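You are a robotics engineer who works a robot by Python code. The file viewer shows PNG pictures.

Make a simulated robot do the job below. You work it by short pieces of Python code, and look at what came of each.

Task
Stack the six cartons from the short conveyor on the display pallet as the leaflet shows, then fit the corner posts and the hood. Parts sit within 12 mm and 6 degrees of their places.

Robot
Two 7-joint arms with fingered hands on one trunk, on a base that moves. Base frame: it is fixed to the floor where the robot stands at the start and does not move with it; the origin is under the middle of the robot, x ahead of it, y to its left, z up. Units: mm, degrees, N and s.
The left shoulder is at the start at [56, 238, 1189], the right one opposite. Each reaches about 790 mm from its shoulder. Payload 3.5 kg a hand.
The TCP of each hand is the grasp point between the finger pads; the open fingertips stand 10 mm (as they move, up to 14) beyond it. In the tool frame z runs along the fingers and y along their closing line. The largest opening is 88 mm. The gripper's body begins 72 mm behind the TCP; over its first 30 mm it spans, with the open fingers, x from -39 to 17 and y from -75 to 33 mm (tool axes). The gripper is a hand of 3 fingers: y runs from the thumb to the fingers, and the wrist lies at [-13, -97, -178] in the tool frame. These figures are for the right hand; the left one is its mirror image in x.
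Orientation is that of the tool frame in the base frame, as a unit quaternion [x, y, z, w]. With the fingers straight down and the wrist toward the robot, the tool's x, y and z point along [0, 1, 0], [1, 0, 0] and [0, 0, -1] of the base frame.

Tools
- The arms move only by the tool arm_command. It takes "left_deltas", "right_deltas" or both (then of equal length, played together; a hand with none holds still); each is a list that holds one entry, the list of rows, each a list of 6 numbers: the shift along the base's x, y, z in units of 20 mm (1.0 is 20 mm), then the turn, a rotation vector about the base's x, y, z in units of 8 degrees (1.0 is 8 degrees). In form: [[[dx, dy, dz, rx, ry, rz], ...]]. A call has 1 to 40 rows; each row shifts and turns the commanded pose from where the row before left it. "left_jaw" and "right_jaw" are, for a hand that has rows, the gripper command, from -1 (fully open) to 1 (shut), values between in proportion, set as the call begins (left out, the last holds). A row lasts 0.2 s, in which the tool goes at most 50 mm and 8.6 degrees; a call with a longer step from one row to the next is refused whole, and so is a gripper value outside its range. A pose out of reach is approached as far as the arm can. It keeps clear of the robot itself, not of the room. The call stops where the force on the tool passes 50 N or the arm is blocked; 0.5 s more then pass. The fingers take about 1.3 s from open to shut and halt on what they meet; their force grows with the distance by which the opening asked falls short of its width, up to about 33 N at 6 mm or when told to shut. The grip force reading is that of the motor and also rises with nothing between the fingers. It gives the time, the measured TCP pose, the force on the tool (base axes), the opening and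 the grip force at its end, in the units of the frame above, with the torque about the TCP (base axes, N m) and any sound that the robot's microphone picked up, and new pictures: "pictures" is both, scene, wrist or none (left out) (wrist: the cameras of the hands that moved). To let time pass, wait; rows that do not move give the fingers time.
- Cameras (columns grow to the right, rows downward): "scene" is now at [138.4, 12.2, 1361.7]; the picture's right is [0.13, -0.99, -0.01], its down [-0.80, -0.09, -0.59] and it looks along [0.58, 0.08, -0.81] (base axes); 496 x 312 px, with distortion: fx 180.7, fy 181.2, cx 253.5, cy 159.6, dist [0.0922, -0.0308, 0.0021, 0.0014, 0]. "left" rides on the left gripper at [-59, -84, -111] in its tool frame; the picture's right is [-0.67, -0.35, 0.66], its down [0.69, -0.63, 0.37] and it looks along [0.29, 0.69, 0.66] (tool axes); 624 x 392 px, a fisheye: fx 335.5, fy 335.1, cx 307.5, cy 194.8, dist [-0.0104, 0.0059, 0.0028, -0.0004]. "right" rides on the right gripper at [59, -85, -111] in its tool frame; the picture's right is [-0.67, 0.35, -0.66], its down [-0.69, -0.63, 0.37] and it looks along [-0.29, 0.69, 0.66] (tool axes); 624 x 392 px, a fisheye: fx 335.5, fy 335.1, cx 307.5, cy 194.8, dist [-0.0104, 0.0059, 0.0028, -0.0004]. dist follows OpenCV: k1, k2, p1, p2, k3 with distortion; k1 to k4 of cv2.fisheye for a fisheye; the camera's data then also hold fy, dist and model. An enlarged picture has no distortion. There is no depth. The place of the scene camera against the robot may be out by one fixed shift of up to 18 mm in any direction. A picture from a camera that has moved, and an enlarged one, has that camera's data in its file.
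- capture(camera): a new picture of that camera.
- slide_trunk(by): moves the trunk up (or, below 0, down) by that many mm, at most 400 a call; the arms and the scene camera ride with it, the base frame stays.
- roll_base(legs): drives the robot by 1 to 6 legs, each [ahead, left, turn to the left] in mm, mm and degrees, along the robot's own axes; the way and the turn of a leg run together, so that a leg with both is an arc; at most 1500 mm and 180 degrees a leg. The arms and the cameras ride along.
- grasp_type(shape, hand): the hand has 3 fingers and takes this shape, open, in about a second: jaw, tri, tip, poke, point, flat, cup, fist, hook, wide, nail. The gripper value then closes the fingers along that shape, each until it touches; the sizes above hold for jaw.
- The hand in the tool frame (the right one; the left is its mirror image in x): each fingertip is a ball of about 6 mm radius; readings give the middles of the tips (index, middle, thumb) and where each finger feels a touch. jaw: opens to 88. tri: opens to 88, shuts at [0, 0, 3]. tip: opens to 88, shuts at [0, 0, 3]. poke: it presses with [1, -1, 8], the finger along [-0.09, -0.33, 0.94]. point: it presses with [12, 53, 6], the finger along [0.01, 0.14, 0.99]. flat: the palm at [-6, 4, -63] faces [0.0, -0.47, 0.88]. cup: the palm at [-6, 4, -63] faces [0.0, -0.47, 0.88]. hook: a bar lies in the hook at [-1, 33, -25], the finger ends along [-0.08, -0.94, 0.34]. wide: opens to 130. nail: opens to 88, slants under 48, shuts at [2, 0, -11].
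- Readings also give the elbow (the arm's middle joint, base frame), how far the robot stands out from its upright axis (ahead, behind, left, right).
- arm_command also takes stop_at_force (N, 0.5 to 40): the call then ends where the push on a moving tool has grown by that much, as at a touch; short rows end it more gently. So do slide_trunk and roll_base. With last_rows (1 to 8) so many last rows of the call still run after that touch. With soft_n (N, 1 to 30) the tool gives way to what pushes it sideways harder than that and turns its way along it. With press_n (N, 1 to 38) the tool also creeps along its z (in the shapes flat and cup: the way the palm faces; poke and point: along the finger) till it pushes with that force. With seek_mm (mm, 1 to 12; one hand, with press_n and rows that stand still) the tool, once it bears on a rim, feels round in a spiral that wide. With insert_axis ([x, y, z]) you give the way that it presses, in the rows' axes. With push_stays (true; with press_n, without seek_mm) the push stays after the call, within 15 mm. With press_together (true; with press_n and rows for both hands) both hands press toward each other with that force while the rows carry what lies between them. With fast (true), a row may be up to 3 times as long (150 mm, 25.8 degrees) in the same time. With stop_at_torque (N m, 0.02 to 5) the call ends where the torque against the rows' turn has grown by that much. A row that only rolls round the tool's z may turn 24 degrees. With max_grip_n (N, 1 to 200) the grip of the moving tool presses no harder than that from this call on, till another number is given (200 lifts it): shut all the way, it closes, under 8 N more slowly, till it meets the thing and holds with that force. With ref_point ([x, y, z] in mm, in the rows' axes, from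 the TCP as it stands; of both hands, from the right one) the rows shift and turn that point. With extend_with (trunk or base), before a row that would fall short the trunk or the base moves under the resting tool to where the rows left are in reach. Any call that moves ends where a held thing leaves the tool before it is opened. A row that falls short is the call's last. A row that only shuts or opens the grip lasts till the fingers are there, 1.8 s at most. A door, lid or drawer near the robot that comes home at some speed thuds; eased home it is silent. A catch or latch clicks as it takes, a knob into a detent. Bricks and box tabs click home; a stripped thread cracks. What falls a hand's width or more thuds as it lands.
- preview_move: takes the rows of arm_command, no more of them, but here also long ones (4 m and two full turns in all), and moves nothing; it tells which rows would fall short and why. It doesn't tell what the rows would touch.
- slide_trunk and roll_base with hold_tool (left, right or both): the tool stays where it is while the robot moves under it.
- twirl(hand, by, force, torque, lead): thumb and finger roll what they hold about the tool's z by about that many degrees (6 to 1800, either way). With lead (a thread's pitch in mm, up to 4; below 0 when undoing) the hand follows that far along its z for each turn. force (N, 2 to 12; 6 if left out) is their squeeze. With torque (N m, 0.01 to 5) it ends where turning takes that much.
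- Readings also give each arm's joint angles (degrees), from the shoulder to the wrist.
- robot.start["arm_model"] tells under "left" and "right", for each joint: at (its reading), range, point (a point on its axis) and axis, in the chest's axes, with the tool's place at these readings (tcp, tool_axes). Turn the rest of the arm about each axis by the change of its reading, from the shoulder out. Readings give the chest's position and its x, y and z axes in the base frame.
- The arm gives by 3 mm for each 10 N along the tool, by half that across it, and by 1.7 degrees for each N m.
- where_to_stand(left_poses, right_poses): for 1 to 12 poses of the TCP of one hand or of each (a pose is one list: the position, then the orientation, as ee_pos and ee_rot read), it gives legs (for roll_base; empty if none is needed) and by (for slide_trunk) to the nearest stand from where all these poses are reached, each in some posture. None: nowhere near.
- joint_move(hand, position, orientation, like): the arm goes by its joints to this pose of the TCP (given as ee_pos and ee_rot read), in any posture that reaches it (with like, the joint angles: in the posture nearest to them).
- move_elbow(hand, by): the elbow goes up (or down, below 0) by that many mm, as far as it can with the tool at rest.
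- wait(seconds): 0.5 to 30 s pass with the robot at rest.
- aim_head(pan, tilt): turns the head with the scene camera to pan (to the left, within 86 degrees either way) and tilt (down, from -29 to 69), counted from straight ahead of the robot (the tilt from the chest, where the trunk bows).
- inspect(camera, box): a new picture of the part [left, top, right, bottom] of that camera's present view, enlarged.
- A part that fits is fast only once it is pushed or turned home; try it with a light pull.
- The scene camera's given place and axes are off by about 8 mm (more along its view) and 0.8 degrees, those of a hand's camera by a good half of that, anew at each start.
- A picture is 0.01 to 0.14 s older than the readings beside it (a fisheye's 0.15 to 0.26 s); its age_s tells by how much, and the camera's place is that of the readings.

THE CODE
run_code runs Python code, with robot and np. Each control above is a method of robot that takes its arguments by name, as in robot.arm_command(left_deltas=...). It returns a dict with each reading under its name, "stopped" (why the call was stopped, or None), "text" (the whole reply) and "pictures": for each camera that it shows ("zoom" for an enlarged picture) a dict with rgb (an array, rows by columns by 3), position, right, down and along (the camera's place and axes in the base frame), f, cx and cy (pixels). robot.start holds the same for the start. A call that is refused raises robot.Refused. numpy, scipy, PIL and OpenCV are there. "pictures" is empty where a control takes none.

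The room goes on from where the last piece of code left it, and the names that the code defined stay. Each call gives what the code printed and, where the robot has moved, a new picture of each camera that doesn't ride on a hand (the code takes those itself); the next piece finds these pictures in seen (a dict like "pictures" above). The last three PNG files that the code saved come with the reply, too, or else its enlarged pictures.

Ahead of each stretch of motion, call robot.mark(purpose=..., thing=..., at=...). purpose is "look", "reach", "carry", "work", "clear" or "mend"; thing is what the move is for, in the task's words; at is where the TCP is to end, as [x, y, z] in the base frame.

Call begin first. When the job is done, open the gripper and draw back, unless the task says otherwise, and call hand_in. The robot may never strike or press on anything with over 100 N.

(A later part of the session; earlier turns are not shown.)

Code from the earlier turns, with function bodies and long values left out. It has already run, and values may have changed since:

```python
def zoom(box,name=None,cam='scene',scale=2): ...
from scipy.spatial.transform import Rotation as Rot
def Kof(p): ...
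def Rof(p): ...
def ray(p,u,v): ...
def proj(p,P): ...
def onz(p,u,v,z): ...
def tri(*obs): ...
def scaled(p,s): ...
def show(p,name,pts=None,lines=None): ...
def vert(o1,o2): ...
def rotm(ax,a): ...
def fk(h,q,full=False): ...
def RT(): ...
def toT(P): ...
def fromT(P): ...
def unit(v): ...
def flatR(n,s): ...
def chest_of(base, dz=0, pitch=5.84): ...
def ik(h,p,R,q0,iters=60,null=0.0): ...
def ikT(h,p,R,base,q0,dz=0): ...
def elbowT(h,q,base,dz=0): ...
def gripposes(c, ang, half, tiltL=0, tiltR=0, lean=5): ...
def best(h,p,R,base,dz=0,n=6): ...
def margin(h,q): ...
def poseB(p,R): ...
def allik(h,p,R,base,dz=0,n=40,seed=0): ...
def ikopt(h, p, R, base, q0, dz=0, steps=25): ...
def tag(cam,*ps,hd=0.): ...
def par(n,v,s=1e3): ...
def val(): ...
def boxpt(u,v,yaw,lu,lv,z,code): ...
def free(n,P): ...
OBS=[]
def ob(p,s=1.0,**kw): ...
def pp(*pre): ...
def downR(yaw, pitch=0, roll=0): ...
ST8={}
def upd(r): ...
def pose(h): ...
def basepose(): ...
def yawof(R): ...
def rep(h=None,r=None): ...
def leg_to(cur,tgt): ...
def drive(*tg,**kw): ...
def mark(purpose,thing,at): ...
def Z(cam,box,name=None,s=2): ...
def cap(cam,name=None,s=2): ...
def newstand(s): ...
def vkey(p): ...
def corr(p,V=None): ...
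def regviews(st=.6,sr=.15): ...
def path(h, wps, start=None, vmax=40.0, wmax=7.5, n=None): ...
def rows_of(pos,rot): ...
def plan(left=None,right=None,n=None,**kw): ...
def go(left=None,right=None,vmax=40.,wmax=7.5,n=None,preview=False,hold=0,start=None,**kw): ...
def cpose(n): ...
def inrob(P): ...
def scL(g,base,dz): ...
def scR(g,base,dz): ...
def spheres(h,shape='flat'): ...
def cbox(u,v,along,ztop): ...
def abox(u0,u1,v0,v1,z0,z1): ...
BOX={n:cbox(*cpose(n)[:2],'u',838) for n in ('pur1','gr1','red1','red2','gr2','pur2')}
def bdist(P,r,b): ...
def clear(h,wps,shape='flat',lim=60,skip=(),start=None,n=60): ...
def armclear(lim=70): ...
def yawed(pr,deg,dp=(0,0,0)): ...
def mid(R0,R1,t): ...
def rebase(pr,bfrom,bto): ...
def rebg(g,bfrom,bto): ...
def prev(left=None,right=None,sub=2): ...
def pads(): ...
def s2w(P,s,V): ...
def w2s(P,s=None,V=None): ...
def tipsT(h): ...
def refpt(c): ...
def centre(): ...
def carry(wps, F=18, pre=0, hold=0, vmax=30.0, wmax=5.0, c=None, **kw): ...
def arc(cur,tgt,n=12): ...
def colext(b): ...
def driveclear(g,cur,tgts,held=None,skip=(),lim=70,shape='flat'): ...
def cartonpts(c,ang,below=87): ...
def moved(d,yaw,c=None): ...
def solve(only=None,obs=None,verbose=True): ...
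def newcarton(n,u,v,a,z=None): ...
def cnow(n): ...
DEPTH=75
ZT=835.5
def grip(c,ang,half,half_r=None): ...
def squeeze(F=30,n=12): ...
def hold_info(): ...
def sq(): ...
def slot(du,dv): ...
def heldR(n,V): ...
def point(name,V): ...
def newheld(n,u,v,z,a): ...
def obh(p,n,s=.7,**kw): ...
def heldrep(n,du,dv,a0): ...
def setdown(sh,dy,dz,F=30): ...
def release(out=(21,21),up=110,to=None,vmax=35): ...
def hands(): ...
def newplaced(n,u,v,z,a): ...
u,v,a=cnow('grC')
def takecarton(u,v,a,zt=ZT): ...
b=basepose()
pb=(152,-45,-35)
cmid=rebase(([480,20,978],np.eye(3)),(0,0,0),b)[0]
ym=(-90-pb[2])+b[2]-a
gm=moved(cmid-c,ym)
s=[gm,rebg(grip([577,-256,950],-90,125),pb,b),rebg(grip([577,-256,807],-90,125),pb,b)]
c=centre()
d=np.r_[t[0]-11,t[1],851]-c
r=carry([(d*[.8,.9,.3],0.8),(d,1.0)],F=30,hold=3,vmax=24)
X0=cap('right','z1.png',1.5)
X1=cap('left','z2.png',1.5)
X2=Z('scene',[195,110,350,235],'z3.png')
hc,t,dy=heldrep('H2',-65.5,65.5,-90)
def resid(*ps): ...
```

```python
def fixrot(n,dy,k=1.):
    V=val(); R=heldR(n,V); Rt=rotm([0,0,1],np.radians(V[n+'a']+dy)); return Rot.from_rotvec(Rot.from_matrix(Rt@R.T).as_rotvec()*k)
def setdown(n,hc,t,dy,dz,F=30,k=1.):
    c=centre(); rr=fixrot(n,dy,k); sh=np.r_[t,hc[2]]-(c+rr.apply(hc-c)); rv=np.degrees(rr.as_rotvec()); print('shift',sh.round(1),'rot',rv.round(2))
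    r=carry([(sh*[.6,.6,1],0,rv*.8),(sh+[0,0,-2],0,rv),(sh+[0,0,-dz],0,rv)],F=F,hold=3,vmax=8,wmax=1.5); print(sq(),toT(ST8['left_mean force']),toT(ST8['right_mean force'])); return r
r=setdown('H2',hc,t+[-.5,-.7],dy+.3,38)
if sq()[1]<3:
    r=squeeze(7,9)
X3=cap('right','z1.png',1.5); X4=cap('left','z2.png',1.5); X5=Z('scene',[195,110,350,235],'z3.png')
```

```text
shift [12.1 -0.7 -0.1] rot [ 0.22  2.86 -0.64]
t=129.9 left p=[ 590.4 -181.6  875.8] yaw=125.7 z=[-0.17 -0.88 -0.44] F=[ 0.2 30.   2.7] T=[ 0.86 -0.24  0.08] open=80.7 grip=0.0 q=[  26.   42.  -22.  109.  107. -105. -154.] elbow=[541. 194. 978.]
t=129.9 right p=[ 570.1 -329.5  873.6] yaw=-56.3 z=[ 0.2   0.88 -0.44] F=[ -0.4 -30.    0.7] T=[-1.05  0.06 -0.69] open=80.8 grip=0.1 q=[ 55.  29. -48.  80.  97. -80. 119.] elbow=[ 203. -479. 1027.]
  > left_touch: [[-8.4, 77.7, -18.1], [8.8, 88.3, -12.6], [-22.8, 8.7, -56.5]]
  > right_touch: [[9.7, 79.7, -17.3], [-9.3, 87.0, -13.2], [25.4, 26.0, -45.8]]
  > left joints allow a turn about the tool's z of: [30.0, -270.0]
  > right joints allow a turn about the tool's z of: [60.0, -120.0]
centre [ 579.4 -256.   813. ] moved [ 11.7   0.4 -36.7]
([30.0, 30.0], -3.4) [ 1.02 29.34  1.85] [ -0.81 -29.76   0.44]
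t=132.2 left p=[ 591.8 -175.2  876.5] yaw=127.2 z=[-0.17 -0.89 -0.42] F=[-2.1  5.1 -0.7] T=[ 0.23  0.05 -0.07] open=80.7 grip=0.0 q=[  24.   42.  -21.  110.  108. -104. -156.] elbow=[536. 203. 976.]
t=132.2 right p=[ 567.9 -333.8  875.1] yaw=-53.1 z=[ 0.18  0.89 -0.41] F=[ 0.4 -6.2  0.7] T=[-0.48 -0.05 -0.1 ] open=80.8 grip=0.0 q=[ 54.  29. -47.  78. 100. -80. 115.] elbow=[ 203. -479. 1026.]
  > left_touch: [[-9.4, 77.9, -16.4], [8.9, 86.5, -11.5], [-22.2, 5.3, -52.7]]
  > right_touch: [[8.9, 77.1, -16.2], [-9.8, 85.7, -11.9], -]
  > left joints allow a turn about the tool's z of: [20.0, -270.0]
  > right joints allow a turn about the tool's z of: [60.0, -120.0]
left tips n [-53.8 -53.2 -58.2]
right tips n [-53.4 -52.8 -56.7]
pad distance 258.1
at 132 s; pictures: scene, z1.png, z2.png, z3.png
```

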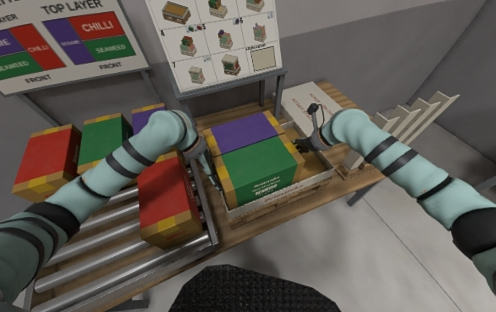

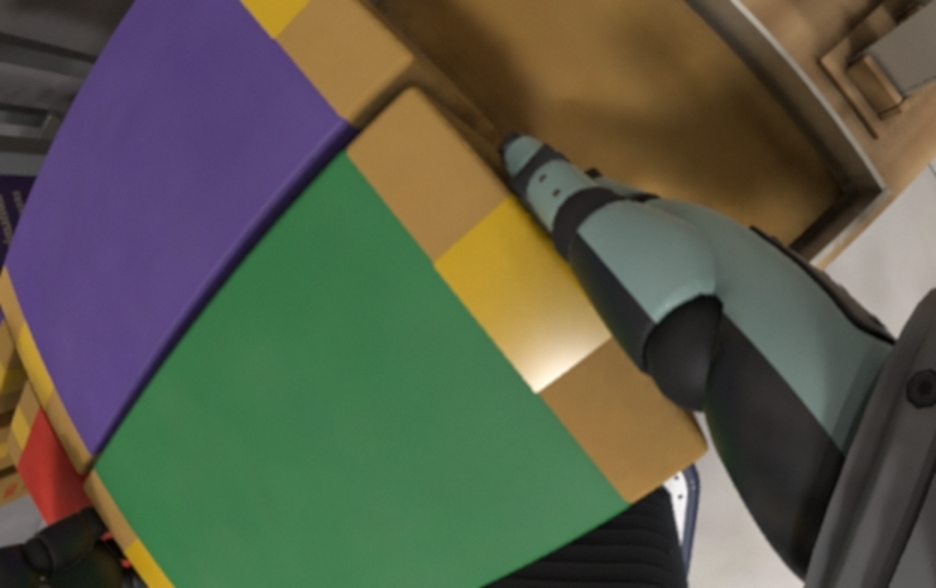

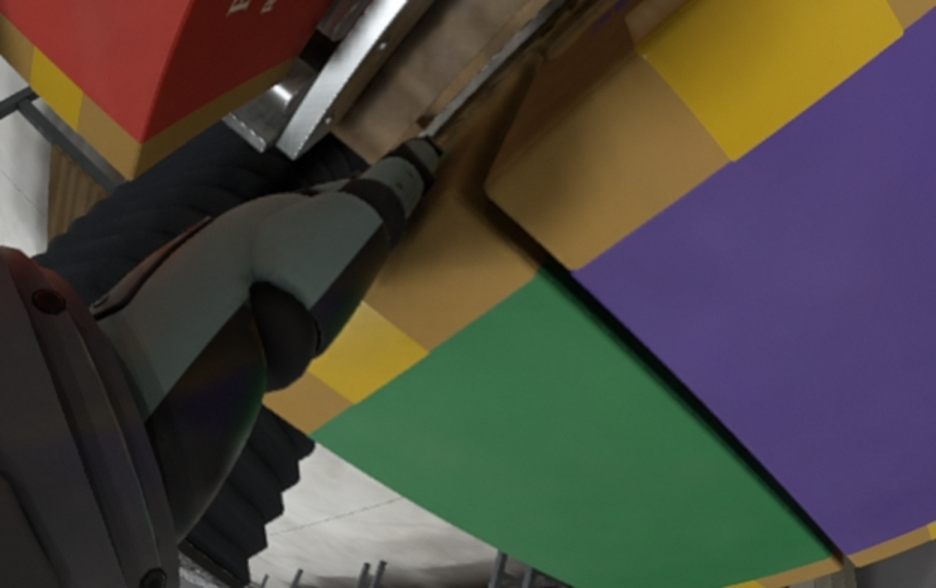

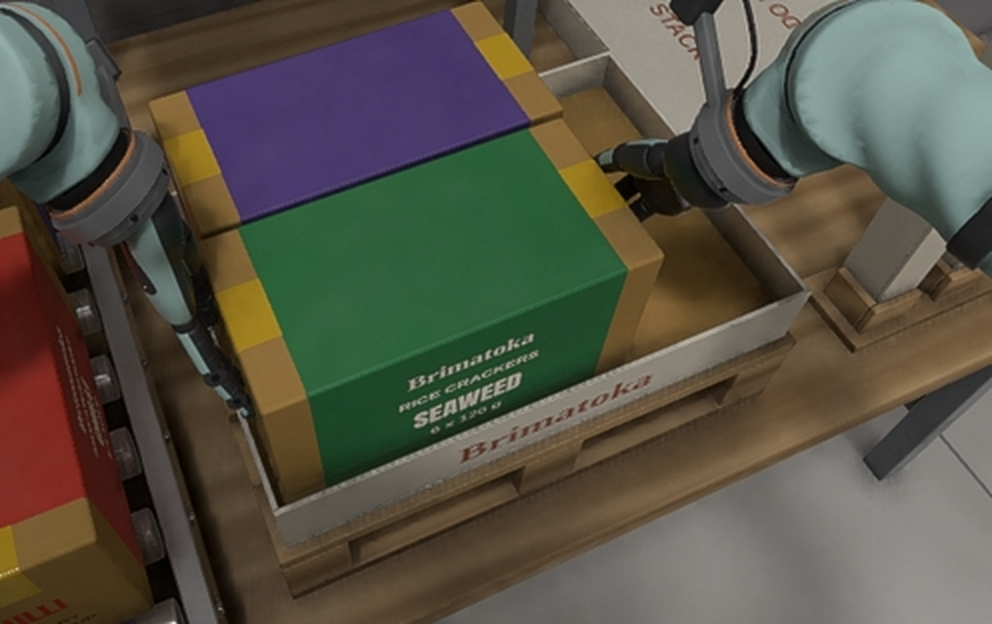

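```python
newplaced('HB',577,-256,746,-90)
obh(X3,'HB',BL_l=(344,151),BR_l=(630,503),FL_l=(94,463)); ob(X3,.7,tray_FR=(888,191)); obh(X3,'HP1',FL_l=(6,266),BR_l=(352,124),FR_l=(93,453))
obh(X4,'HB',FR_l=(311,435)); obh(X4,'HP1',FR_l=(570,273),BR_l=(844,555))
obh(X5,'HB',FL_l=(240,226),BL_l=(529,127),BR_l=(628,271),FR_l=(309,397)); obh(X5,'HP1',FL_l=(186,90),BL_l=(450,9),BR_l=(530,122),FR_l=(242,222))
ob(X5,.7,tray_BR=(609,54),tray_FR=(810,293),tray_FL=(275,513))
regviews(); solve(verbose=False); hc,t,dy=heldrep('HB',-65.5,65.5,-90); heldrep('HP1',65.5,65.5,-90); resid(X3,X4,X5); pads()
```

```text
s8u=-0.1±0.9, s8v=-0.4±1.0, s8a=-0.0±0.1, HBu=577.9±0.9, HBv=-255.1±0.8, HBz=746.8±1.0, HBa=-89.7±0.2, HBp=-0.0±0.1, HBr=0.0±0.1
bottom middle [ 578.1 -254.5  746.8] target [ 577.3 -255.6] shift [-0.8 -1. ] yaw fix -0.06
HP1u=708.1±0.8, HP1v=-257.5±0.8, HP1z=747.7±0.9, HP1a=-89.1±0.1, HP1p=-0.0±0.1, HP1r=0.1±0.1, s8u=-0.1±0.9, s8v=-0.4±1.0, s8a=-0.0±0.1
bottom middle [ 708.3 -256.9  747.7] target [ 708.3 -254.9] shift [-0.   1.9] yaw fix -0.6
right HB.BL.l [ 5. -6.]; right HP1.BR.l [-5. -1.]; scene HB.FR.l [-2. -3.]; 
left pad [ 565.6 -126.1  813.9] tips [[577.3, -122.6, 815.3], [555.7, -123.5, 814.1], [613.3, -117.4, 840.8]]
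right pad [ 593.5 -382.7  812.2] tips [[599.9, -385.8, 820.1], [586.0, -384.9, 806.1], [607.8, -390.0, 863.8]]
at 132 s; pictures: none, as the robot has not moved
```

```python
mark('clear','seaweed carton',pose('right')[0]+[0,-15,115])
r=release(out=(15,15),up=115)
BOX['B']=cbox(578,-256,'v',887)
u,v,a=cnow('redC'); sb=(198,v-258,42); driveclear(hands(),basepose(),[sb])
mark('reach','chilli carton',[u,v,ZT-DEPTH])
r=drive(sb); STAND=9; newstand(9)
u,v,a=cnow('redC'); g=grip([u,v,868],a,128.7+12,128.7+6)
Lw=[(g['left'][0]+[-10,20,45],g['left'][1]),g['left']]; Rw=[(g['right'][0]+[-10,20,45],g['right'][1]),g['right']]
clear('left',Lw); clear('right',Rw)
r=go(left=Lw,right=Rw); pads(); armclear()
Y0=cap('right','z1.png',1.5); Y1=cap('left','z2.png',1.5)
```

```text
t=135.2 left p=[ 591.2 -165.2  990.6] yaw=128.0 z=[-0.17 -0.9  -0.41] F=[-0.1  0.1  0.2] T=[-0.01  0.01  0.  ] open=0.1 grip=0.0 q=[  34.   55.  -18.  119.  125. -106. -142.] elbow=[ 587.  217. 1046.]
t=135.2 right p=[ 566.7 -346.5  988.4] yaw=-52.2 z=[ 0.17  0.9  -0.4 ] F=[ 0.5 -0.8 -0.6] T=[ 0.01  0.02 -0.04] open=0.0 grip=0.1 q=[ 64.  37. -46.  85. 113. -89. 126.] elbow=[ 212. -509. 1087.]
  > left joints allow a turn about the tool's z of: [50.0, -250.0]
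  > right joints allow a turn about the tool's z of: [60.0, -150.0]
off target {'left': array([-0.5, -5. , -0.9]), 'right': array([-1.3,  2.3, -1.7])}
left {'A': 69, 'B': 36}
right {'A': 23, 'B': 23}
column reaches u 395
base [ 202.5 -216.3   42.4] None
left clearance {'red1': 29}
right clearance {'red1': 21, 'pur2': 25}
t=141.7 left p=[536.   55.4 932.1] yaw=-145.2 z=[ 0.9  -0.15 -0.41] F=[ 0.1 -0.7  0.4] T=[0.01 0.02 0.03] open=0.1 grip=0.1 q=[  44.   27.  -42.  115.   86. -100. -116.] elbow=[171. 205. 982.]
  > left joints allow a turn about the tool's z of: [210.0, -180.0]
  > right joints allow a turn about the tool's z of: [50.0, -80.0]
t=141.7 right p=[715.7  30.1 932.9] yaw=41.2 z=[-0.9   0.18 -0.4 ] F=[-0.5 -0.7 -0.9] T=[-0.01  0.01 -0.02] open=0.0 grip=0.1 q=[  58.   42.  -38.   62.  128. -102.   88.] elbow=[ 678. -295. 1078.]
  > left joints allow a turn about the tool's z of: [210.0, -180.0]
  > right joints allow a turn about the tool's z of: [50.0, -80.0]
left pad [487.8  32.1 867.7] tips [[481.9, 43.3, 869.2], [487.6, 22.3, 867.7], [478.7, 78.5, 896.7]]
right pad [763.8  59.5 871. ] tips [[771.1, 66.9, 878.9], [771.7, 53.2, 862.5], [771.3, 71.4, 923.2]]
left arm {}
right arm {}
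at 142 s; pictures: scene, z1.png, z2.png
```

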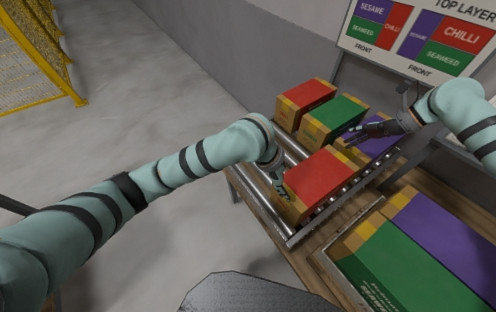

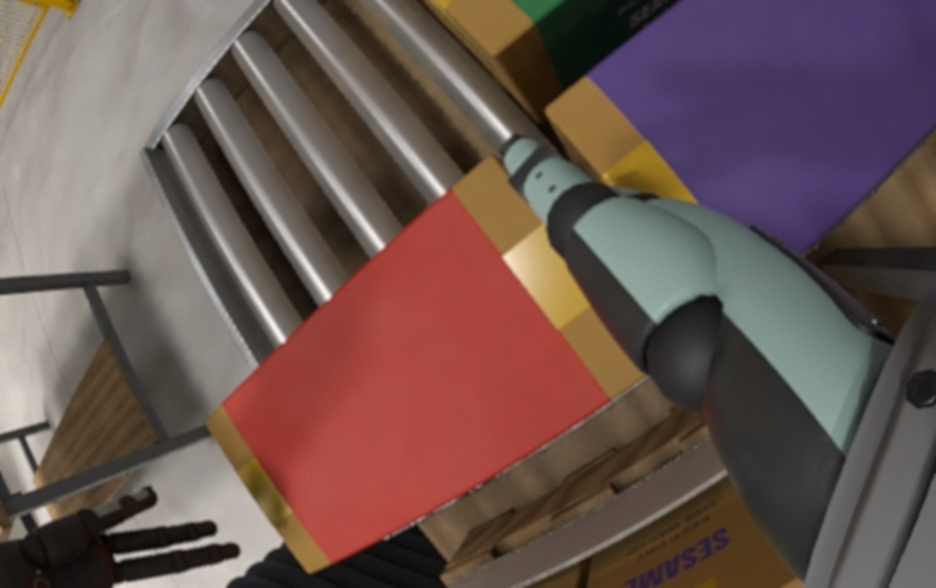

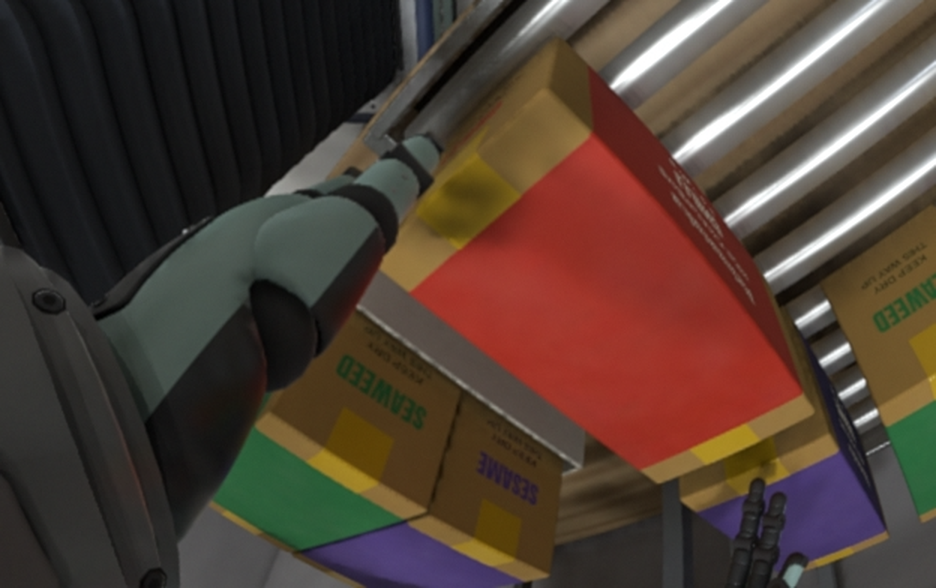

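```python
newcarton('redD',629,43,0)
ob(Y0,.6,redD_BL_l=(452,189),redD_BR_l=(611,399),redD_FL_l=(223,405),redD_FR_l=(333,565),pur2_FL_l=(586,74))
ob(Y1,.6,redD_FL_l=(594,133),redD_FR_l=(409,293),redD_BL_l=(804,393),redD_BR_l=(639,471),tray_BL=(583,467))
regviews(); solve(verbose=False); pp('s9','redD'); u,v,a=cnow('redD'); print(u,v,a,cnow('pur2')); resid(Y0,Y1)
r=takecarton(u,v,a)
b=basepose(); c=centre(); BOX.pop('red1')
pb=(200,-453-245,42.4)
cmid=np.array([615,c[1]-10,978]); gm=moved(cmid-c,0); driveclear(gm,b,[pb],held=cartonpts(cmid,0,63))
s=[gm,rebg(grip([643,-453,950],0,125),pb,b),rebg(grip([643,-453,807],0,125),pb,b)]
prev([x['left'] for x in s],[x['right'] for x in s])
```

```text
s9u=-1.8±1.1, s9v=-1.8±1.5, s9a=0.1±0.1, redDu=628.2±0.9, redDv=43.8±1.0, redDa=0.5±0.2
630.629385735131 44.647405151148035 0.3985924632695627 [919.93  45.57  -0.01]

t=143.8 left p=[548.3  52.4 824.7] yaw=-144.9 z=[ 0.9  -0.14 -0.42] F=[-0.5  0.8  0.9] T=[-0.02  0.09 -0.03] open=0.1 grip=0.1 q=[  35.   21.  -46.  102.   71.  -86. -134.] elbow=[152. 160. 941.]
  > left_touch: [-, [9.3, 85.9, -10.8], -]
  > right_touch: [[9.6, 78.6, -16.9], [-9.1, 88.0, -12.9], -]
  > left joints allow a turn about the tool's z of: [210.0, -180.0]
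  > right joints allow a turn about the tool's z of: [30.0, -50.0]
t=143.8 right p=[712.9  31.  819.9] yaw=41.1 z=[-0.9   0.18 -0.4 ] F=[ 1.5 -0.1  0.7] T=[-0.03 -0.14 -0.06] open=0.0 grip=0.0 q=[ 55.  31. -38.  43. 119. -94.  69.] elbow=[ 648. -261. 1037.]
  > left_touch: [-, [9.3, 85.9, -10.8], -]
  > right_touch: [[9.6, 78.6, -16.9], [-9.1, 88.0, -12.9], -]
  > left joints allow a turn about the tool's z of: [210.0, -180.0]
  > right joints allow a turn about the tool's z of: [30.0, -50.0]
t=146.8 left p=[556.8  52.1 821.9] yaw=-146.0 z=[ 0.89 -0.13 -0.44] F=[-31.6  -0.5   1.1] T=[0.24 0.66 0.33] open=0.1 grip=0.1 q=[  37.   20.  -46.   99.   71.  -86. -132.] elbow=[168. 162. 944.]
t=146.8 right p=[707.   33.3 822.5] yaw=37.6 z=[-0.89  0.21 -0.41] F=[31.6 -0.1 -2. ] T=[-0.1  -0.3  -0.85] open=0.0 grip=0.0 q=[ 53.  34. -39.  50. 117. -92.  74.] elbow=[ 650. -281. 1033.]
  > left_touch: [[-10.4, 80.6, -18.6], [9.2, 88.8, -14.3], [-22.4, 4.1, -56.1]]
  > right_touch: [[9.6, 81.0, -18.0], [-8.4, 88.2, -14.1], [25.1, 24.2, -47.2]]
  > left joints allow a turn about the tool's z of: [210.0, -170.0]
  > right joints allow a turn about the tool's z of: [30.0, -60.0]
left tips n [-56.2 -59.2 -56.8]
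right tips n [-57.4 -57.7 -57.8]
pad distance 251.7
left {}
right {}
held {'A': 28, 'B': 28}
column reaches u 400
every row is in reach
at 147 s; pictures: scene
```

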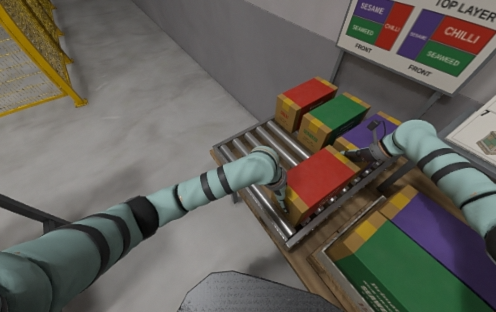

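```python
mark('carry','chilli carton',[715,-466,870])
r=carry([((-3,0,120),0),(cmid-c,0)],F=30,hold=4,vmax=26); hold_info(); print(sq())
assert min(sq()[0])>23 and sq()[1]>6 and not r['stopped']
r=drive(pb); STAND=10; newstand(10); print(sq(),centre()); armclear(120)
assert min(sq()[0])>21
Z0=cap('scene','z3.png',2)
```

```text
t=150.6 left p=[ 541.5   41.8 1041.1] yaw=-146.1 z=[ 0.89 -0.14 -0.44] F=[-30.2   0.   -4.9] T=[0.1  0.59 0.14] open=0.1 grip=0.3 q=[  64.   32.  -43.  119.  104. -105.  -98.] elbow=[ 222.  245. 1077.]
t=150.6 right p=[ 689.9   22.2 1037.8] yaw=37.5 z=[-0.88  0.21 -0.42] F=[29.4  0.7 -4.5] T=[-0.05 -0.51 -0.74] open=80.7 grip=0.1 q=[  64.   53.  -40.   80.  137. -105.  106.] elbow=[ 698. -326. 1132.]
  > left_touch: [[-9.8, 80.0, -18.1], [9.6, 87.6, -14.0], [-21.0, 5.4, -55.8]]
  > right_touch: [[9.3, 79.6, -18.5], [-10.2, 87.8, -13.9], [27.8, 26.4, -45.3]]
  > left joints allow a turn about the tool's z of: [210.0, -160.0]
  > right joints allow a turn about the tool's z of: [40.0, -110.0]
centre [615.9  33.6 977.2] moved [-16.2 -10.6 217.5]
left tips n [-56.2 -57.8 -56.8]
right tips n [-57.1 -57.3 -57.8]
pad distance 250.3
([30.2, 29.4], 9.4)
base [ 192.2 -694.9   41.9] None
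([29.3, 31.1], 8.2) [ 608.9  -448.84  976.69]
left arm {}
right arm {}
at 154 s; pictures: scene, z3.png
```

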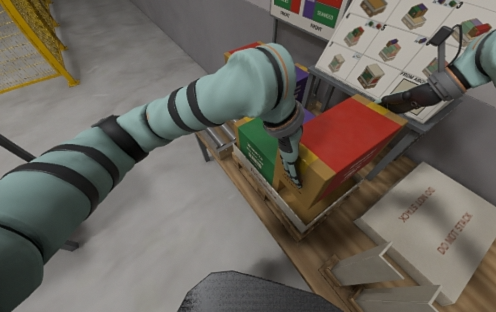

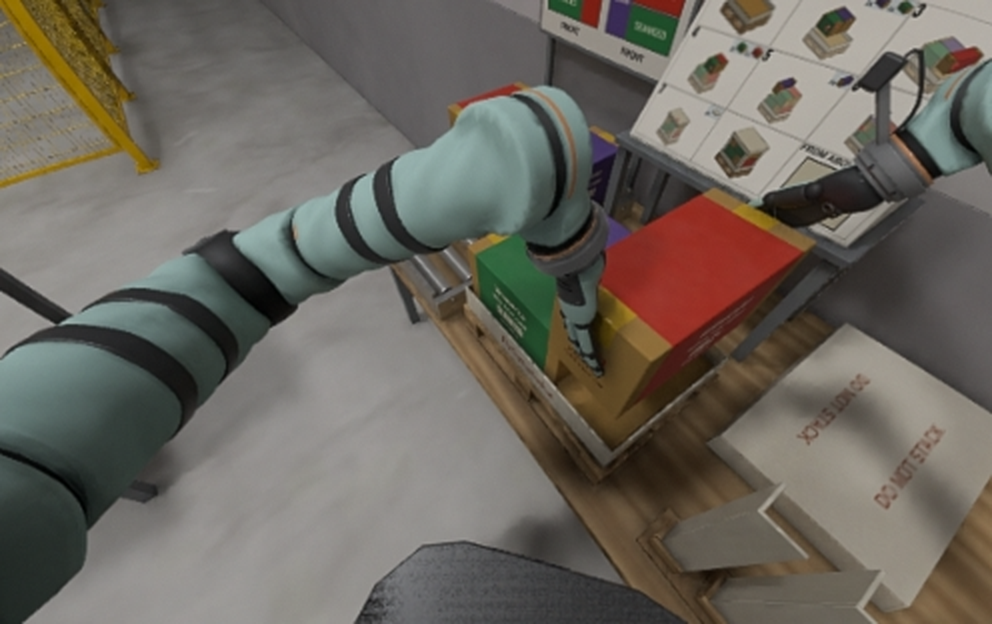

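```python
t,ta=slot(0,-131.3); c=centre(); d=np.r_[t[0],t[1]-12,851]-c
r=carry([(d*[.7,1,.18],0.2),(d,0.2)],F=30,hold=3,vmax=22); armclear(120)
Z1=cap('right','z1.png',1.5); Z2=cap('left','z2.png',1.5); Z3=Z('scene',[225,105,415,255],'z3.png')
Z4=Z('scene',[310,225,460,312]); Z5=Z('scene',[340,150,496,312])
```

```text
t=157.2 left p=[ 568.6 -454.1  914.2] yaw=-146.7 z=[ 0.89 -0.14 -0.44] F=[-30.8  -0.7  -4.1] T=[ 0.24  0.78 -0.01] open=0.0 grip=0.1 q=[  52.   22.  -51.  107.   81.  -94. -113.] elbow=[ 211. -282. 1000.]
t=157.2 right p=[ 718.2 -474.7  912.2] yaw=36.6 z=[-0.88  0.21 -0.42] F=[29.9  1.1 -5.7] T=[-0.24 -0.84 -0.76] open=0.2 grip=0.2 q=[ 55.  46. -40.  66. 127. -99.  87.] elbow=[ 671. -803. 1074.]
  > left_touch: [[-10.3, 78.9, -18.5], [9.1, 87.7, -14.2], [-22.1, 5.7, -55.8]]
  > right_touch: [[10.3, 78.8, -17.1], [-9.1, 87.9, -13.5], [24.7, 25.0, -46.8]]
  > left joints allow a turn about the tool's z of: [210.0, -180.0]
  > right joints allow a turn about the tool's z of: [50.0, -80.0]
centre [ 643.8 -462.9  851. ] moved [  34.9  -14.  -125.7]
left arm {}
right arm {'stand': 89, 'leaf1': 73, 'leaf2': 93, 'posts': 102}
at 157 s; pictures: scene, z1.png, z2.png, z3.png
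```

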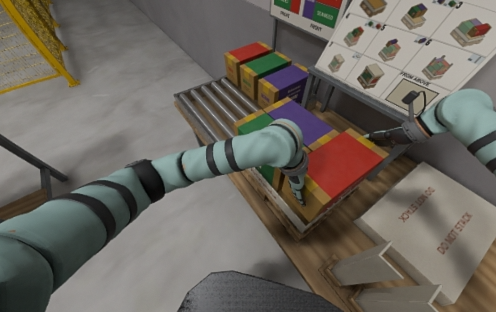

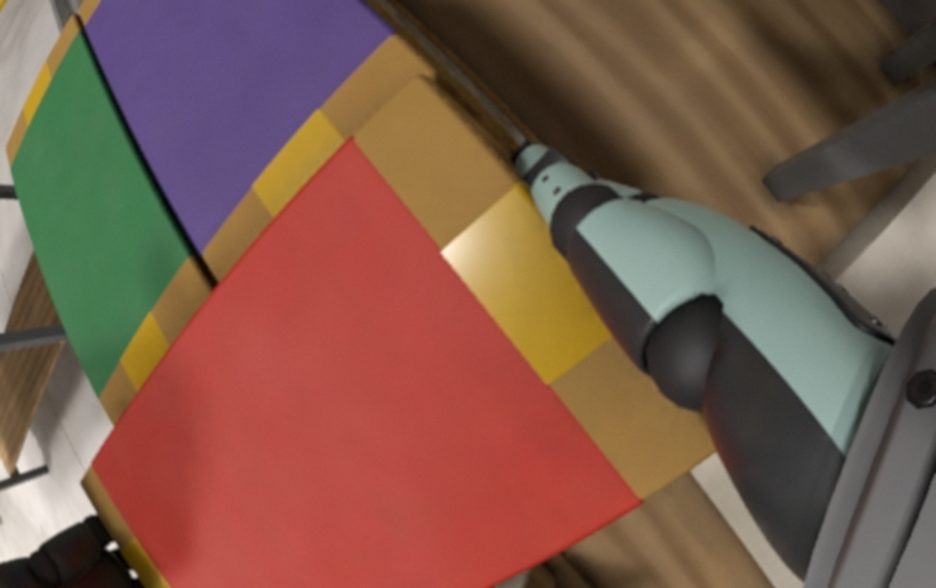

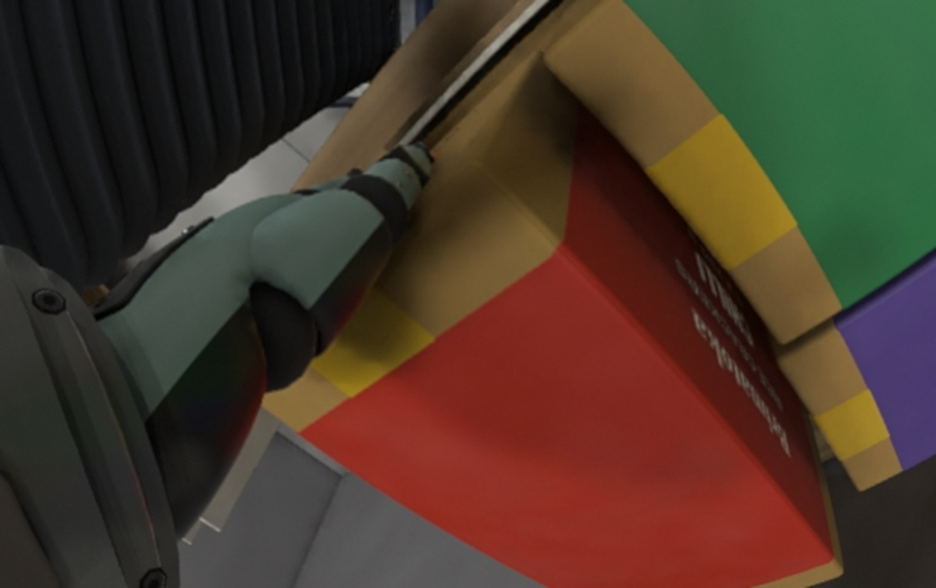

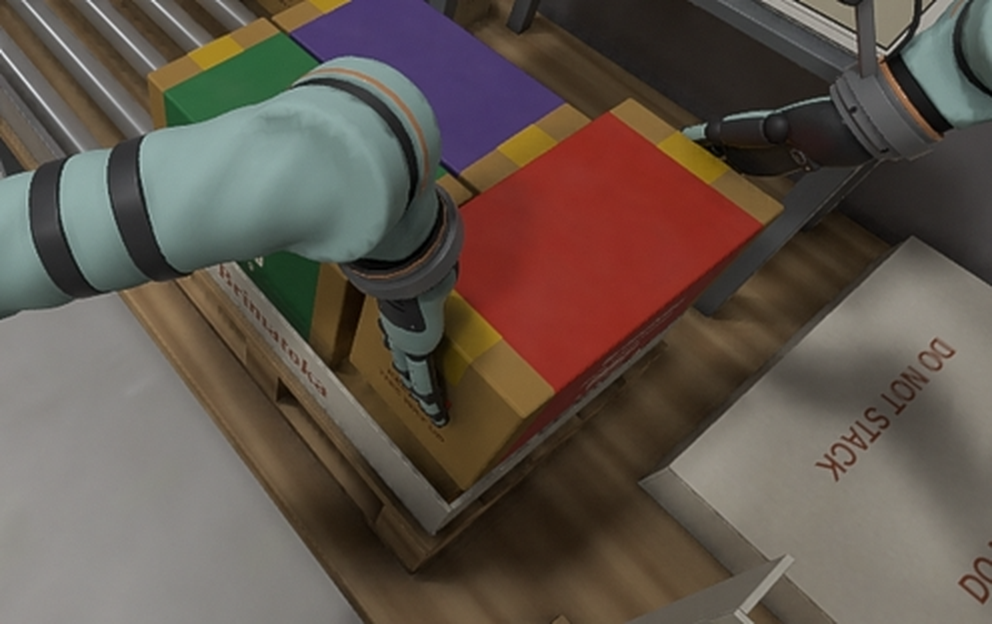

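```python
newheld('H3',643,-463,786,0)
obh(Z1,'H3',BL_l=(352,137),BR_l=(642,501),FL_l=(90,467)); obh(Z1,'HP1',BL_l=(398,33),BR_l=(201,253),FR_l=(87,24)); obh(Z1,'HB',BL_l=(191,255),BR_l=(99,397),FL_l=(77,32),FR_l=(11,165))
obh(Z2,'H3',FL_l=(561,243),FR_l=(298,433),BL_l=(835,558)); obh(Z2,'HB',BL_l=(843,308)); obh(Z2,'HP1',BR_l=(833,319),BL_l=(903,470))
obh(Z3,'H3',BL_l=(610,111),BR_l=(765,225),FR_l=(555,393)); obh(Z3,'H3',1.,FR_b=(461,493)); obh(Z3,'HP1',BL_l=(565,102),FR_l=(288,33)); obh(Z3,'HB',FR_l=(163,90),FL_l=(282,32))
ob(Z3,.7,tray_FR=(447,508),tray_FR_b=(432,536),hood_FL=(669,467),hood_FL_b=(639,484),hood_BL=(912,237))
regviews(); solve(verbose=False); hc,t,dy=heldrep('H3',0,-131.3,0); heldrep('HB',-65.5,65.5,-90); heldrep('HP1',65.5,65.5,-90); resid(Z1,Z2,Z3); pp('hood','t')
```

```text
s10u=0.7±1.1, s10v=0.0±1.1, s10a=0.2±0.1, H3u=643.3±1.0, H3v=-464.0±1.1, H3z=787.7±0.9, H3a=-0.3±0.2, H3p=-0.1±0.2, H3r=0.7±0.3
bottom middle [ 643.4 -465.7  787.7] target [ 643.5 -454.4] shift [ 0.1 11.3] yaw fix 0.47
HBu=577.2±0.8, HBv=-254.3±0.7, HBz=746.3±0.9, HBa=-89.6±0.2, HBp=0.0±0.1, HBr=0.0±0.1, s10u=0.7±1.1, s10v=0.0±1.1, s10a=0.2±0.1
bottom middle [ 578.1 -255.8  746.3] target [ 578.  -257.6] shift [-0.1 -1.8] yaw fix -0.14
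HP1u=708.2±0.7, HP1v=-257.4±0.8, HP1z=746.7±0.9, HP1a=-89.1±0.1, HP1p=-0.0±0.1, HP1r=0.1±0.1, s10u=0.7±1.1, s10v=0.0±1.1, s10a=0.2±0.1
bottom middle [ 709.1 -259.3  746.7] target [ 709.  -257.6] shift [-0.1  1.7] yaw fix -0.64
right H3.BL.l [ 3. -3.]; right H3.BR.l [ 4. -1.]; right HP1.BL.l [-4.  0.]; right HB.FL.l [ 5. -5.]; left H3.FL.l [-5.  4.]; left HP1.BR.l [7. 6.]; 
tu=642.9±0.7, tv=-321.4±0.7, ta=0.2±0.1, tlu=281.9±0.5, tlv=413.2±0.7, tz=772.4±0.7, tzb=710.2±0.9, hoodu=934.3±1.7, hoodv=-747.2±1.7, hooda=0.2±0.1, hoodL=417.0±1.6, hoodW=285.6±1.5, hoodz=668.1±1.6
at 157 s; pictures: none, as the robot has not moved
```

```python
r=setdown('H3',hc,t+[0,-.2],dy+.2,43)
if sq()[1]<3: r=squeeze(7,9)
a0=cap('right','z1.png',1.5); a1=cap('left','z2.png',1.5); a2=Z('scene',[225,105,415,255],'z3.png')
```

```text
shift [ 0.2 12.  -0. ] rot [-0.73  0.11  0.67]
t=160.1 left p=[ 566.8 -441.9  874.2] yaw=-145.5 z=[ 0.88 -0.14 -0.45] F=[-29.6  -1.3   3.7] T=[0.15 1.04 0.  ] open=80.6 grip=0.1 q=[  47.   22.  -51.  102.   78.  -88. -121.] elbow=[ 194. -291.  983.]
t=160.1 right p=[ 718.5 -461.2  872.2] yaw=37.1 z=[-0.88  0.19 -0.43] F=[31.3  1.9 -4.7] T=[-0.07 -0.89 -0.71] open=0.2 grip=0.0 q=[ 56.  40. -41.  56. 123. -97.  79.] elbow=[ 659. -775. 1059.]
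  > left_touch: [[-8.4, 79.3, -17.2], [9.3, 87.3, -14.3], [-21.8, 5.6, -56.3]]
  > right_touch: [[9.7, 79.0, -17.9], [-9.0, 87.2, -14.2], [24.4, 23.6, -48.8]]
  > left joints allow a turn about the tool's z of: [210.0, -180.0]
  > right joints allow a turn about the tool's z of: [40.0, -70.0]
centre [ 642.8 -450.5  811.4] moved [ -1.   12.4 -39.5]
([29.7, 31.4], 1.0) [-28.74  -0.43   3.31] [30.6   0.48 -4.53]
t=162.4 left p=[ 560.9 -441.5  873.8] yaw=-143.8 z=[ 0.89 -0.14 -0.43] F=[-7.4 -2.7 -1.1] T=[-0.13  0.41 -0.05] open=0.0 grip=0.0 q=[  46.   23.  -51.  104.   77.  -86. -121.] elbow=[ 181. -288.  981.]
t=162.4 right p=[ 721.3 -461.6  870.3] yaw=39.7 z=[-0.89  0.18 -0.41] F=[5.9 0.4 0.4] T=[ 0.01 -0.44 -0.15] open=0.2 grip=0.0 q=[ 57.  38. -40.  50. 124. -99.  76.] elbow=[ 660. -766. 1060.]
  > left_touch: [[-9.5, 65.3, -21.7], [8.6, 84.8, -12.7], -]
  > right_touch: [[9.2, 78.0, -16.4], [-8.5, 86.6, -11.9], -]
  > left joints allow a turn about the tool's z of: [210.0, -190.0]
  > right joints allow a turn about the tool's z of: [30.0, -60.0]
left tips n [-53.7 -53.5 -58.1]
right tips n [-53.6 -54.6 -56.7]
pad distance 260.1
at 162 s; pictures: scene, z1.png, z2.png, z3.png
```

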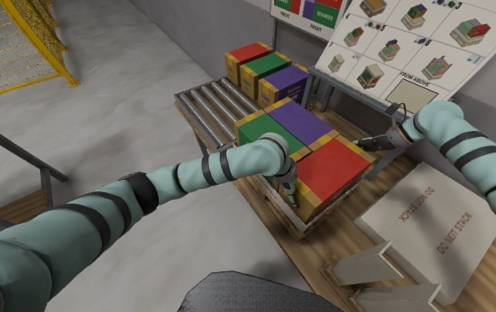

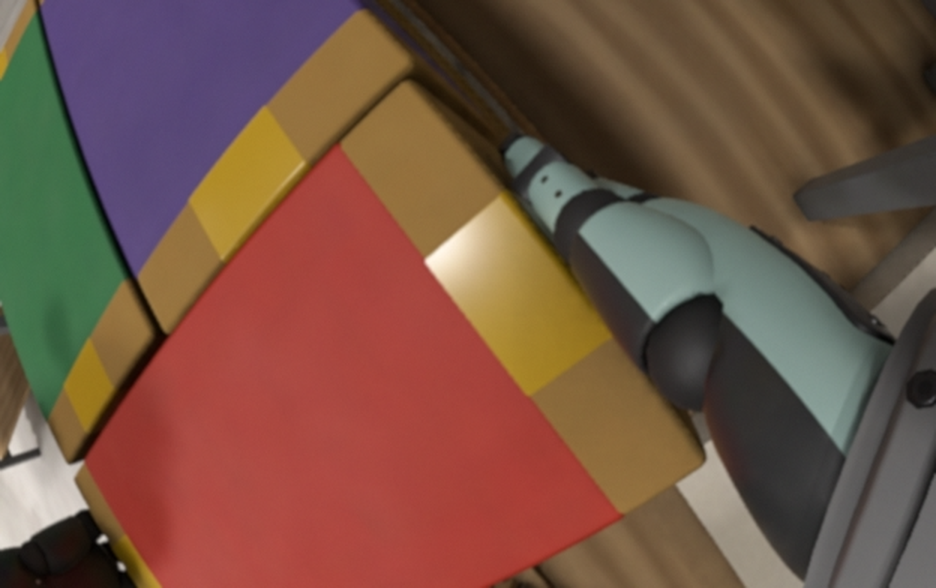

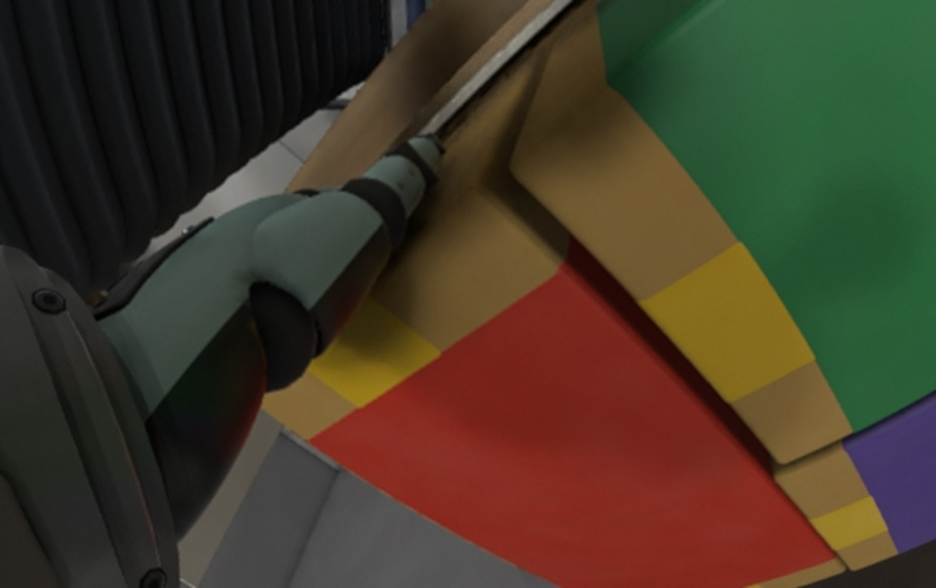

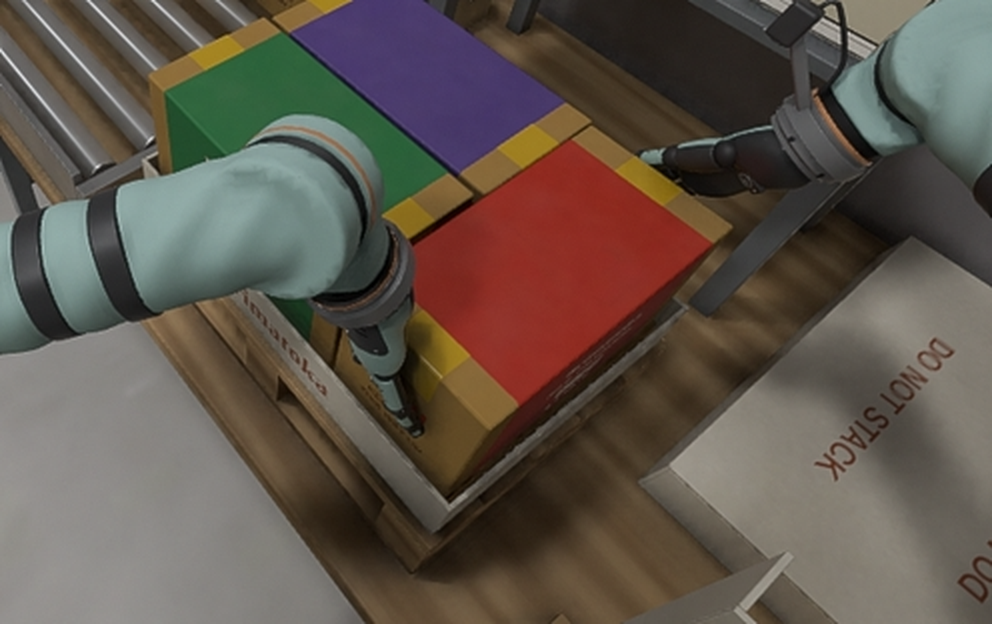

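```python
newplaced('HC',643,-453,746,0)
obh(a0,'HC',BL_l=(339,142),BR_l=(623,516),FL_l=(83,463)); obh(a0,'HP1',BL_l=(364,9),BR_l=(135,279)); obh(a0,'HB',BL_l=(124,280),BR_l=(47,420))
obh(a1,'HC',FL_l=(563,265),FR_l=(307,441),BL_l=(838,556)); obh(a1,'HB',BL_l=(853,431),BR_l=(607,82)); obh(a1,'HP1',BR_l=(841,441),BL_l=(899,554))
obh(a2,'HC',BL_l=(571,139),BR_l=(713,244),FR_l=(519,404)); obh(a2,'HP1',BL_l=(565,102),FR_l=(288,33),BR_l=(456,176)); obh(a2,'HB',FR_l=(163,90),FL_l=(282,32),BL_l=(448,173))
ob(a2,.7,tray_FR=(447,508),tray_BR=(689,307),tray_FL=(143,158))
regviews(); solve(verbose=False); hc,t,dy=heldrep('HC',0,-131.3,0); heldrep('HB',-65.5,65.5,-90); heldrep('HP1',65.5,65.5,-90); resid(a0,a1,a2); pp('t','d')
```

```text
s10u=1.0±1.0, s10v=-0.4±1.0, s10a=0.2±0.1, HCu=642.0±0.9, HCv=-452.5±0.9, HCz=746.7±0.9, HCa=1.0±0.2, HCp=0.0±0.1, HCr=0.0±0.1
bottom middle [ 641.9 -453.6  746.7] target [ 643.  -453.6] shift [1.1 0. ] yaw fix -0.76
HBu=576.7±0.7, HBv=-254.2±0.7, HBz=746.5±0.9, HBa=-89.6±0.1, HBp=0.0±0.1, HBr=0.0±0.1, s10u=1.0±1.0, s10v=-0.4±1.0, s10a=0.2±0.1
bottom middle [ 577.2 -255.1  746.5] target [ 577.5 -256.8] shift [ 0.3 -1.7] yaw fix -0.19
HP1u=707.9±0.7, HP1v=-257.3±0.8, HP1z=746.7±0.8, HP1a=-89.1±0.1, HP1p=-0.0±0.1, HP1r=0.2±0.1, s10u=1.0±1.0, s10v=-0.4±1.0, s10a=0.2±0.1
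bottom middle [ 708.4 -258.6  746.7] target [ 708.5 -256.8] shift [0.  1.9] yaw fix -0.67
right HP1.BL.l [-3.  1.]; left HC.FL.l [-2.  3.]; left HB.BR.l [ 4. -3.]; left HP1.BR.l [4. 5.]; 
tu=642.7±0.6, tv=-321.2±0.7, ta=0.2±0.1, tlu=281.8±0.5, tlv=413.0±0.7, tz=772.8±0.6, tzb=710.5±0.9, dlu=265.4±1.0, dlv=395.5±1.0, dz=742.2±1.0
at 162 s; pictures: none, as the robot has not moved
```

```python
mark('clear','chilli carton',pose('right')[0]+[15,0,118])
r=release(out=(15,15),up=118)
BOX['C']=cbox(642,-453,'u',887)
sb=(200,-40,42); driveclear(hands(),basepose(),[sb])
mark('reach','seaweed carton',[815,185,905])
r=drive(sb); STAND=11; newstand(11)
u,v,a=cnow('gr2'); print(u,v,a)
gR=grip([862-128.7,v-10,ZT+14+12],0,128.7)['right']; gL=grip([600,v,935],0,150)['left']
gR0=(gR[0]+[-25,0,55],gR[1]); gRend=(gR[0]+[-295,0,-14],gR[1])
clear('right',[gR0,gR]); prev([gL,gL,gL],[gR0,gR,gRend])
b0=Z('scene',[230,70,440,220],'z3.png')
```

```text
t=165.0 left p=[ 549.6 -442.4  993.4] yaw=-143.2 z=[ 0.9  -0.14 -0.41] F=[0.3 0.3 0.4] T=[ 0.04 -0.    0.01] open=0.0 grip=0.0 q=[  59.   30.  -47.  116.   92.  -97. -104.] elbow=[ 209. -246. 1049.]
t=165.0 right p=[ 734.1 -460.   988.9] yaw=40.9 z=[-0.9   0.17 -0.4 ] F=[-0.6 -0.5  1.2] T=[-0.   -0.01  0.01] open=0.2 grip=0.1 q=[  66.   45.  -40.   57.  137. -111.   91.] elbow=[ 679. -770. 1117.]
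  > left joints allow a turn about the tool's z of: [210.0, -160.0]
  > right joints allow a turn about the tool's z of: [40.0, -80.0]
off target {'left': array([ 3.7, -0.5,  1.6]), 'right': array([-2.2,  1.3,  0.6])}
left {'B': 37, 'C': 38}
right {'A': 29, 'C': 29}
column reaches u 397
base [195.9 -43.3  42. ] None
916.3546716503315 209.3113319457665 0.5519992206247545
right clearance {'gr2': 11}
right hand would fall short: row 3, 4 (row 3: the arm is stretched; short by 9.0 mm and 0.0 degrees; another posture of the arm reaches the last pose; with extend_with the robot looks for a place from which the rows are in reach)
at 169 s; pictures: scene, z3.png
```

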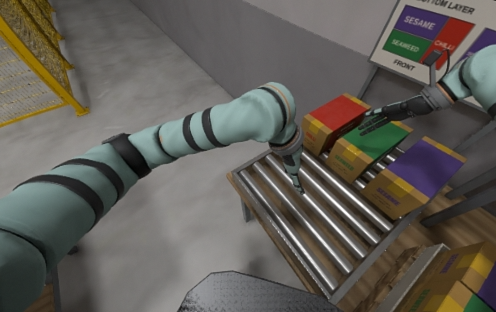

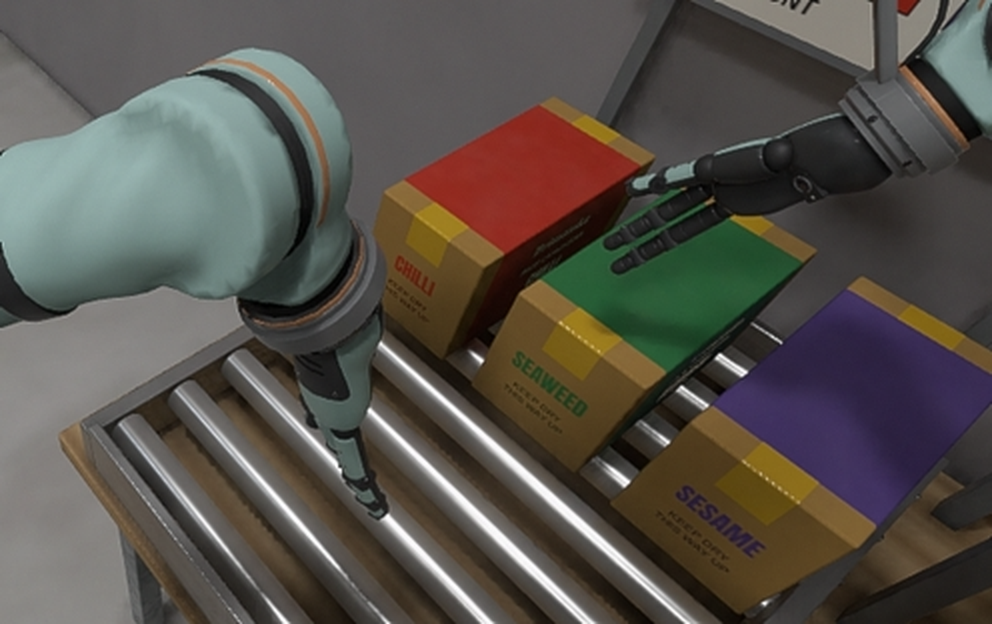

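```python
Rd=gripposes([0,0,0],0.3,0,0,20,-22)['right'][1]
tipm=np.array([-8.7,89.5,-16.5])
pd=np.array([866,v,ZT+6+6])-Rd@tipm
gL=grip([585,v+80,935],0,150)['left']
Rw=[(pd+[-20,0,50],Rd),(pd,Rd)]
clear('right',Rw); prev([gL,gL,gL],Rw+[(pd+[-295,0,-10],Rd)])
print((pd+np.array(ST8['right_fingertips'])@Rd.T))
```

```text
right clearance {'gr2': 5}
every row is in reach
[[857.26 222.49 860.86]
 [865.25 208.65 846.96]
 [849.38 233.36 903.98]]
at 169 s; pictures: scene
```

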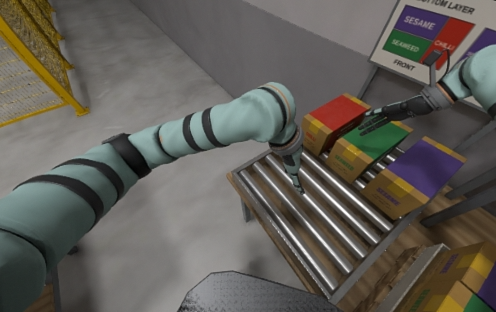

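```python
mark('reach','seaweed carton',pd)
r=go(left=[gL],right=Rw,vmax=30)
mark('work','seaweed carton',pd+[-290,0,-6])
p,R=pose('right')
rows=[[0.]*6]*5+rows_of(*path('right',[(p+[-290,-2,0],R)],vmax=18))+[[0.]*6]*2
r=upd(robot.arm_command(right_deltas=[rows],press_n=5,insert_axis=[0,0,-1])); rep('right',r); print(tipsT('right'))
b1=Z('scene',[200,80,410,250],'z3.png')
```

```text
t=171.2 left p=[482.9 299.9 998.7] yaw=-145.2 z=[ 0.9  -0.15 -0.41] F=[-0.6 -0.5 -0.7] T=[-0.01  0.   -0.02] open=0.0 grip=0.0 q=[  50.   49.  -36.  123.  104.  -95. -118.] elbow=[ 112.  442. 1064.]
  > left joints allow a turn about the tool's z of: [210.0, -360.0]
  > right joints allow a turn about the tool's z of: [40.0, -80.0]
t=171.2 right p=[785.9 202.7 892.8] yaw=16.0 z=[-0.64  0.26 -0.72] F=[1.1 0.1 0.6] T=[-0.03  0.01 -0.01] open=0.2 grip=0.1 q=[ 60.  44. -44.  62. 102. -88.  89.] elbow=[ 681. -128. 1087.]
  > left joints allow a turn about the tool's z of: [210.0, -360.0]
  > right joints allow a turn about the tool's z of: [40.0, -80.0]
t=176.8 right p=[497.7 201.3 886.5] yaw=15.9 z=[-0.63  0.26 -0.73] F=[-0.3  0.7  4.9] T=[ 0.  -0.4  0. ] open=0.2 grip=0.1 q=[ 55.  41. -61. 118.  82. -94. 150.] elbow=[ 663. -135. 1049.]
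  > right_touch: [-, [-12.5, 94.9, -14.6], -]
  > right joints allow a turn about the tool's z of: [20.0, -70.0]
[[568.58 221.82 855.67]
 [575.34 208.09 842.03]
 [560.2  232.78 898.67]]
at 177 s; pictures: scene, z3.png
```

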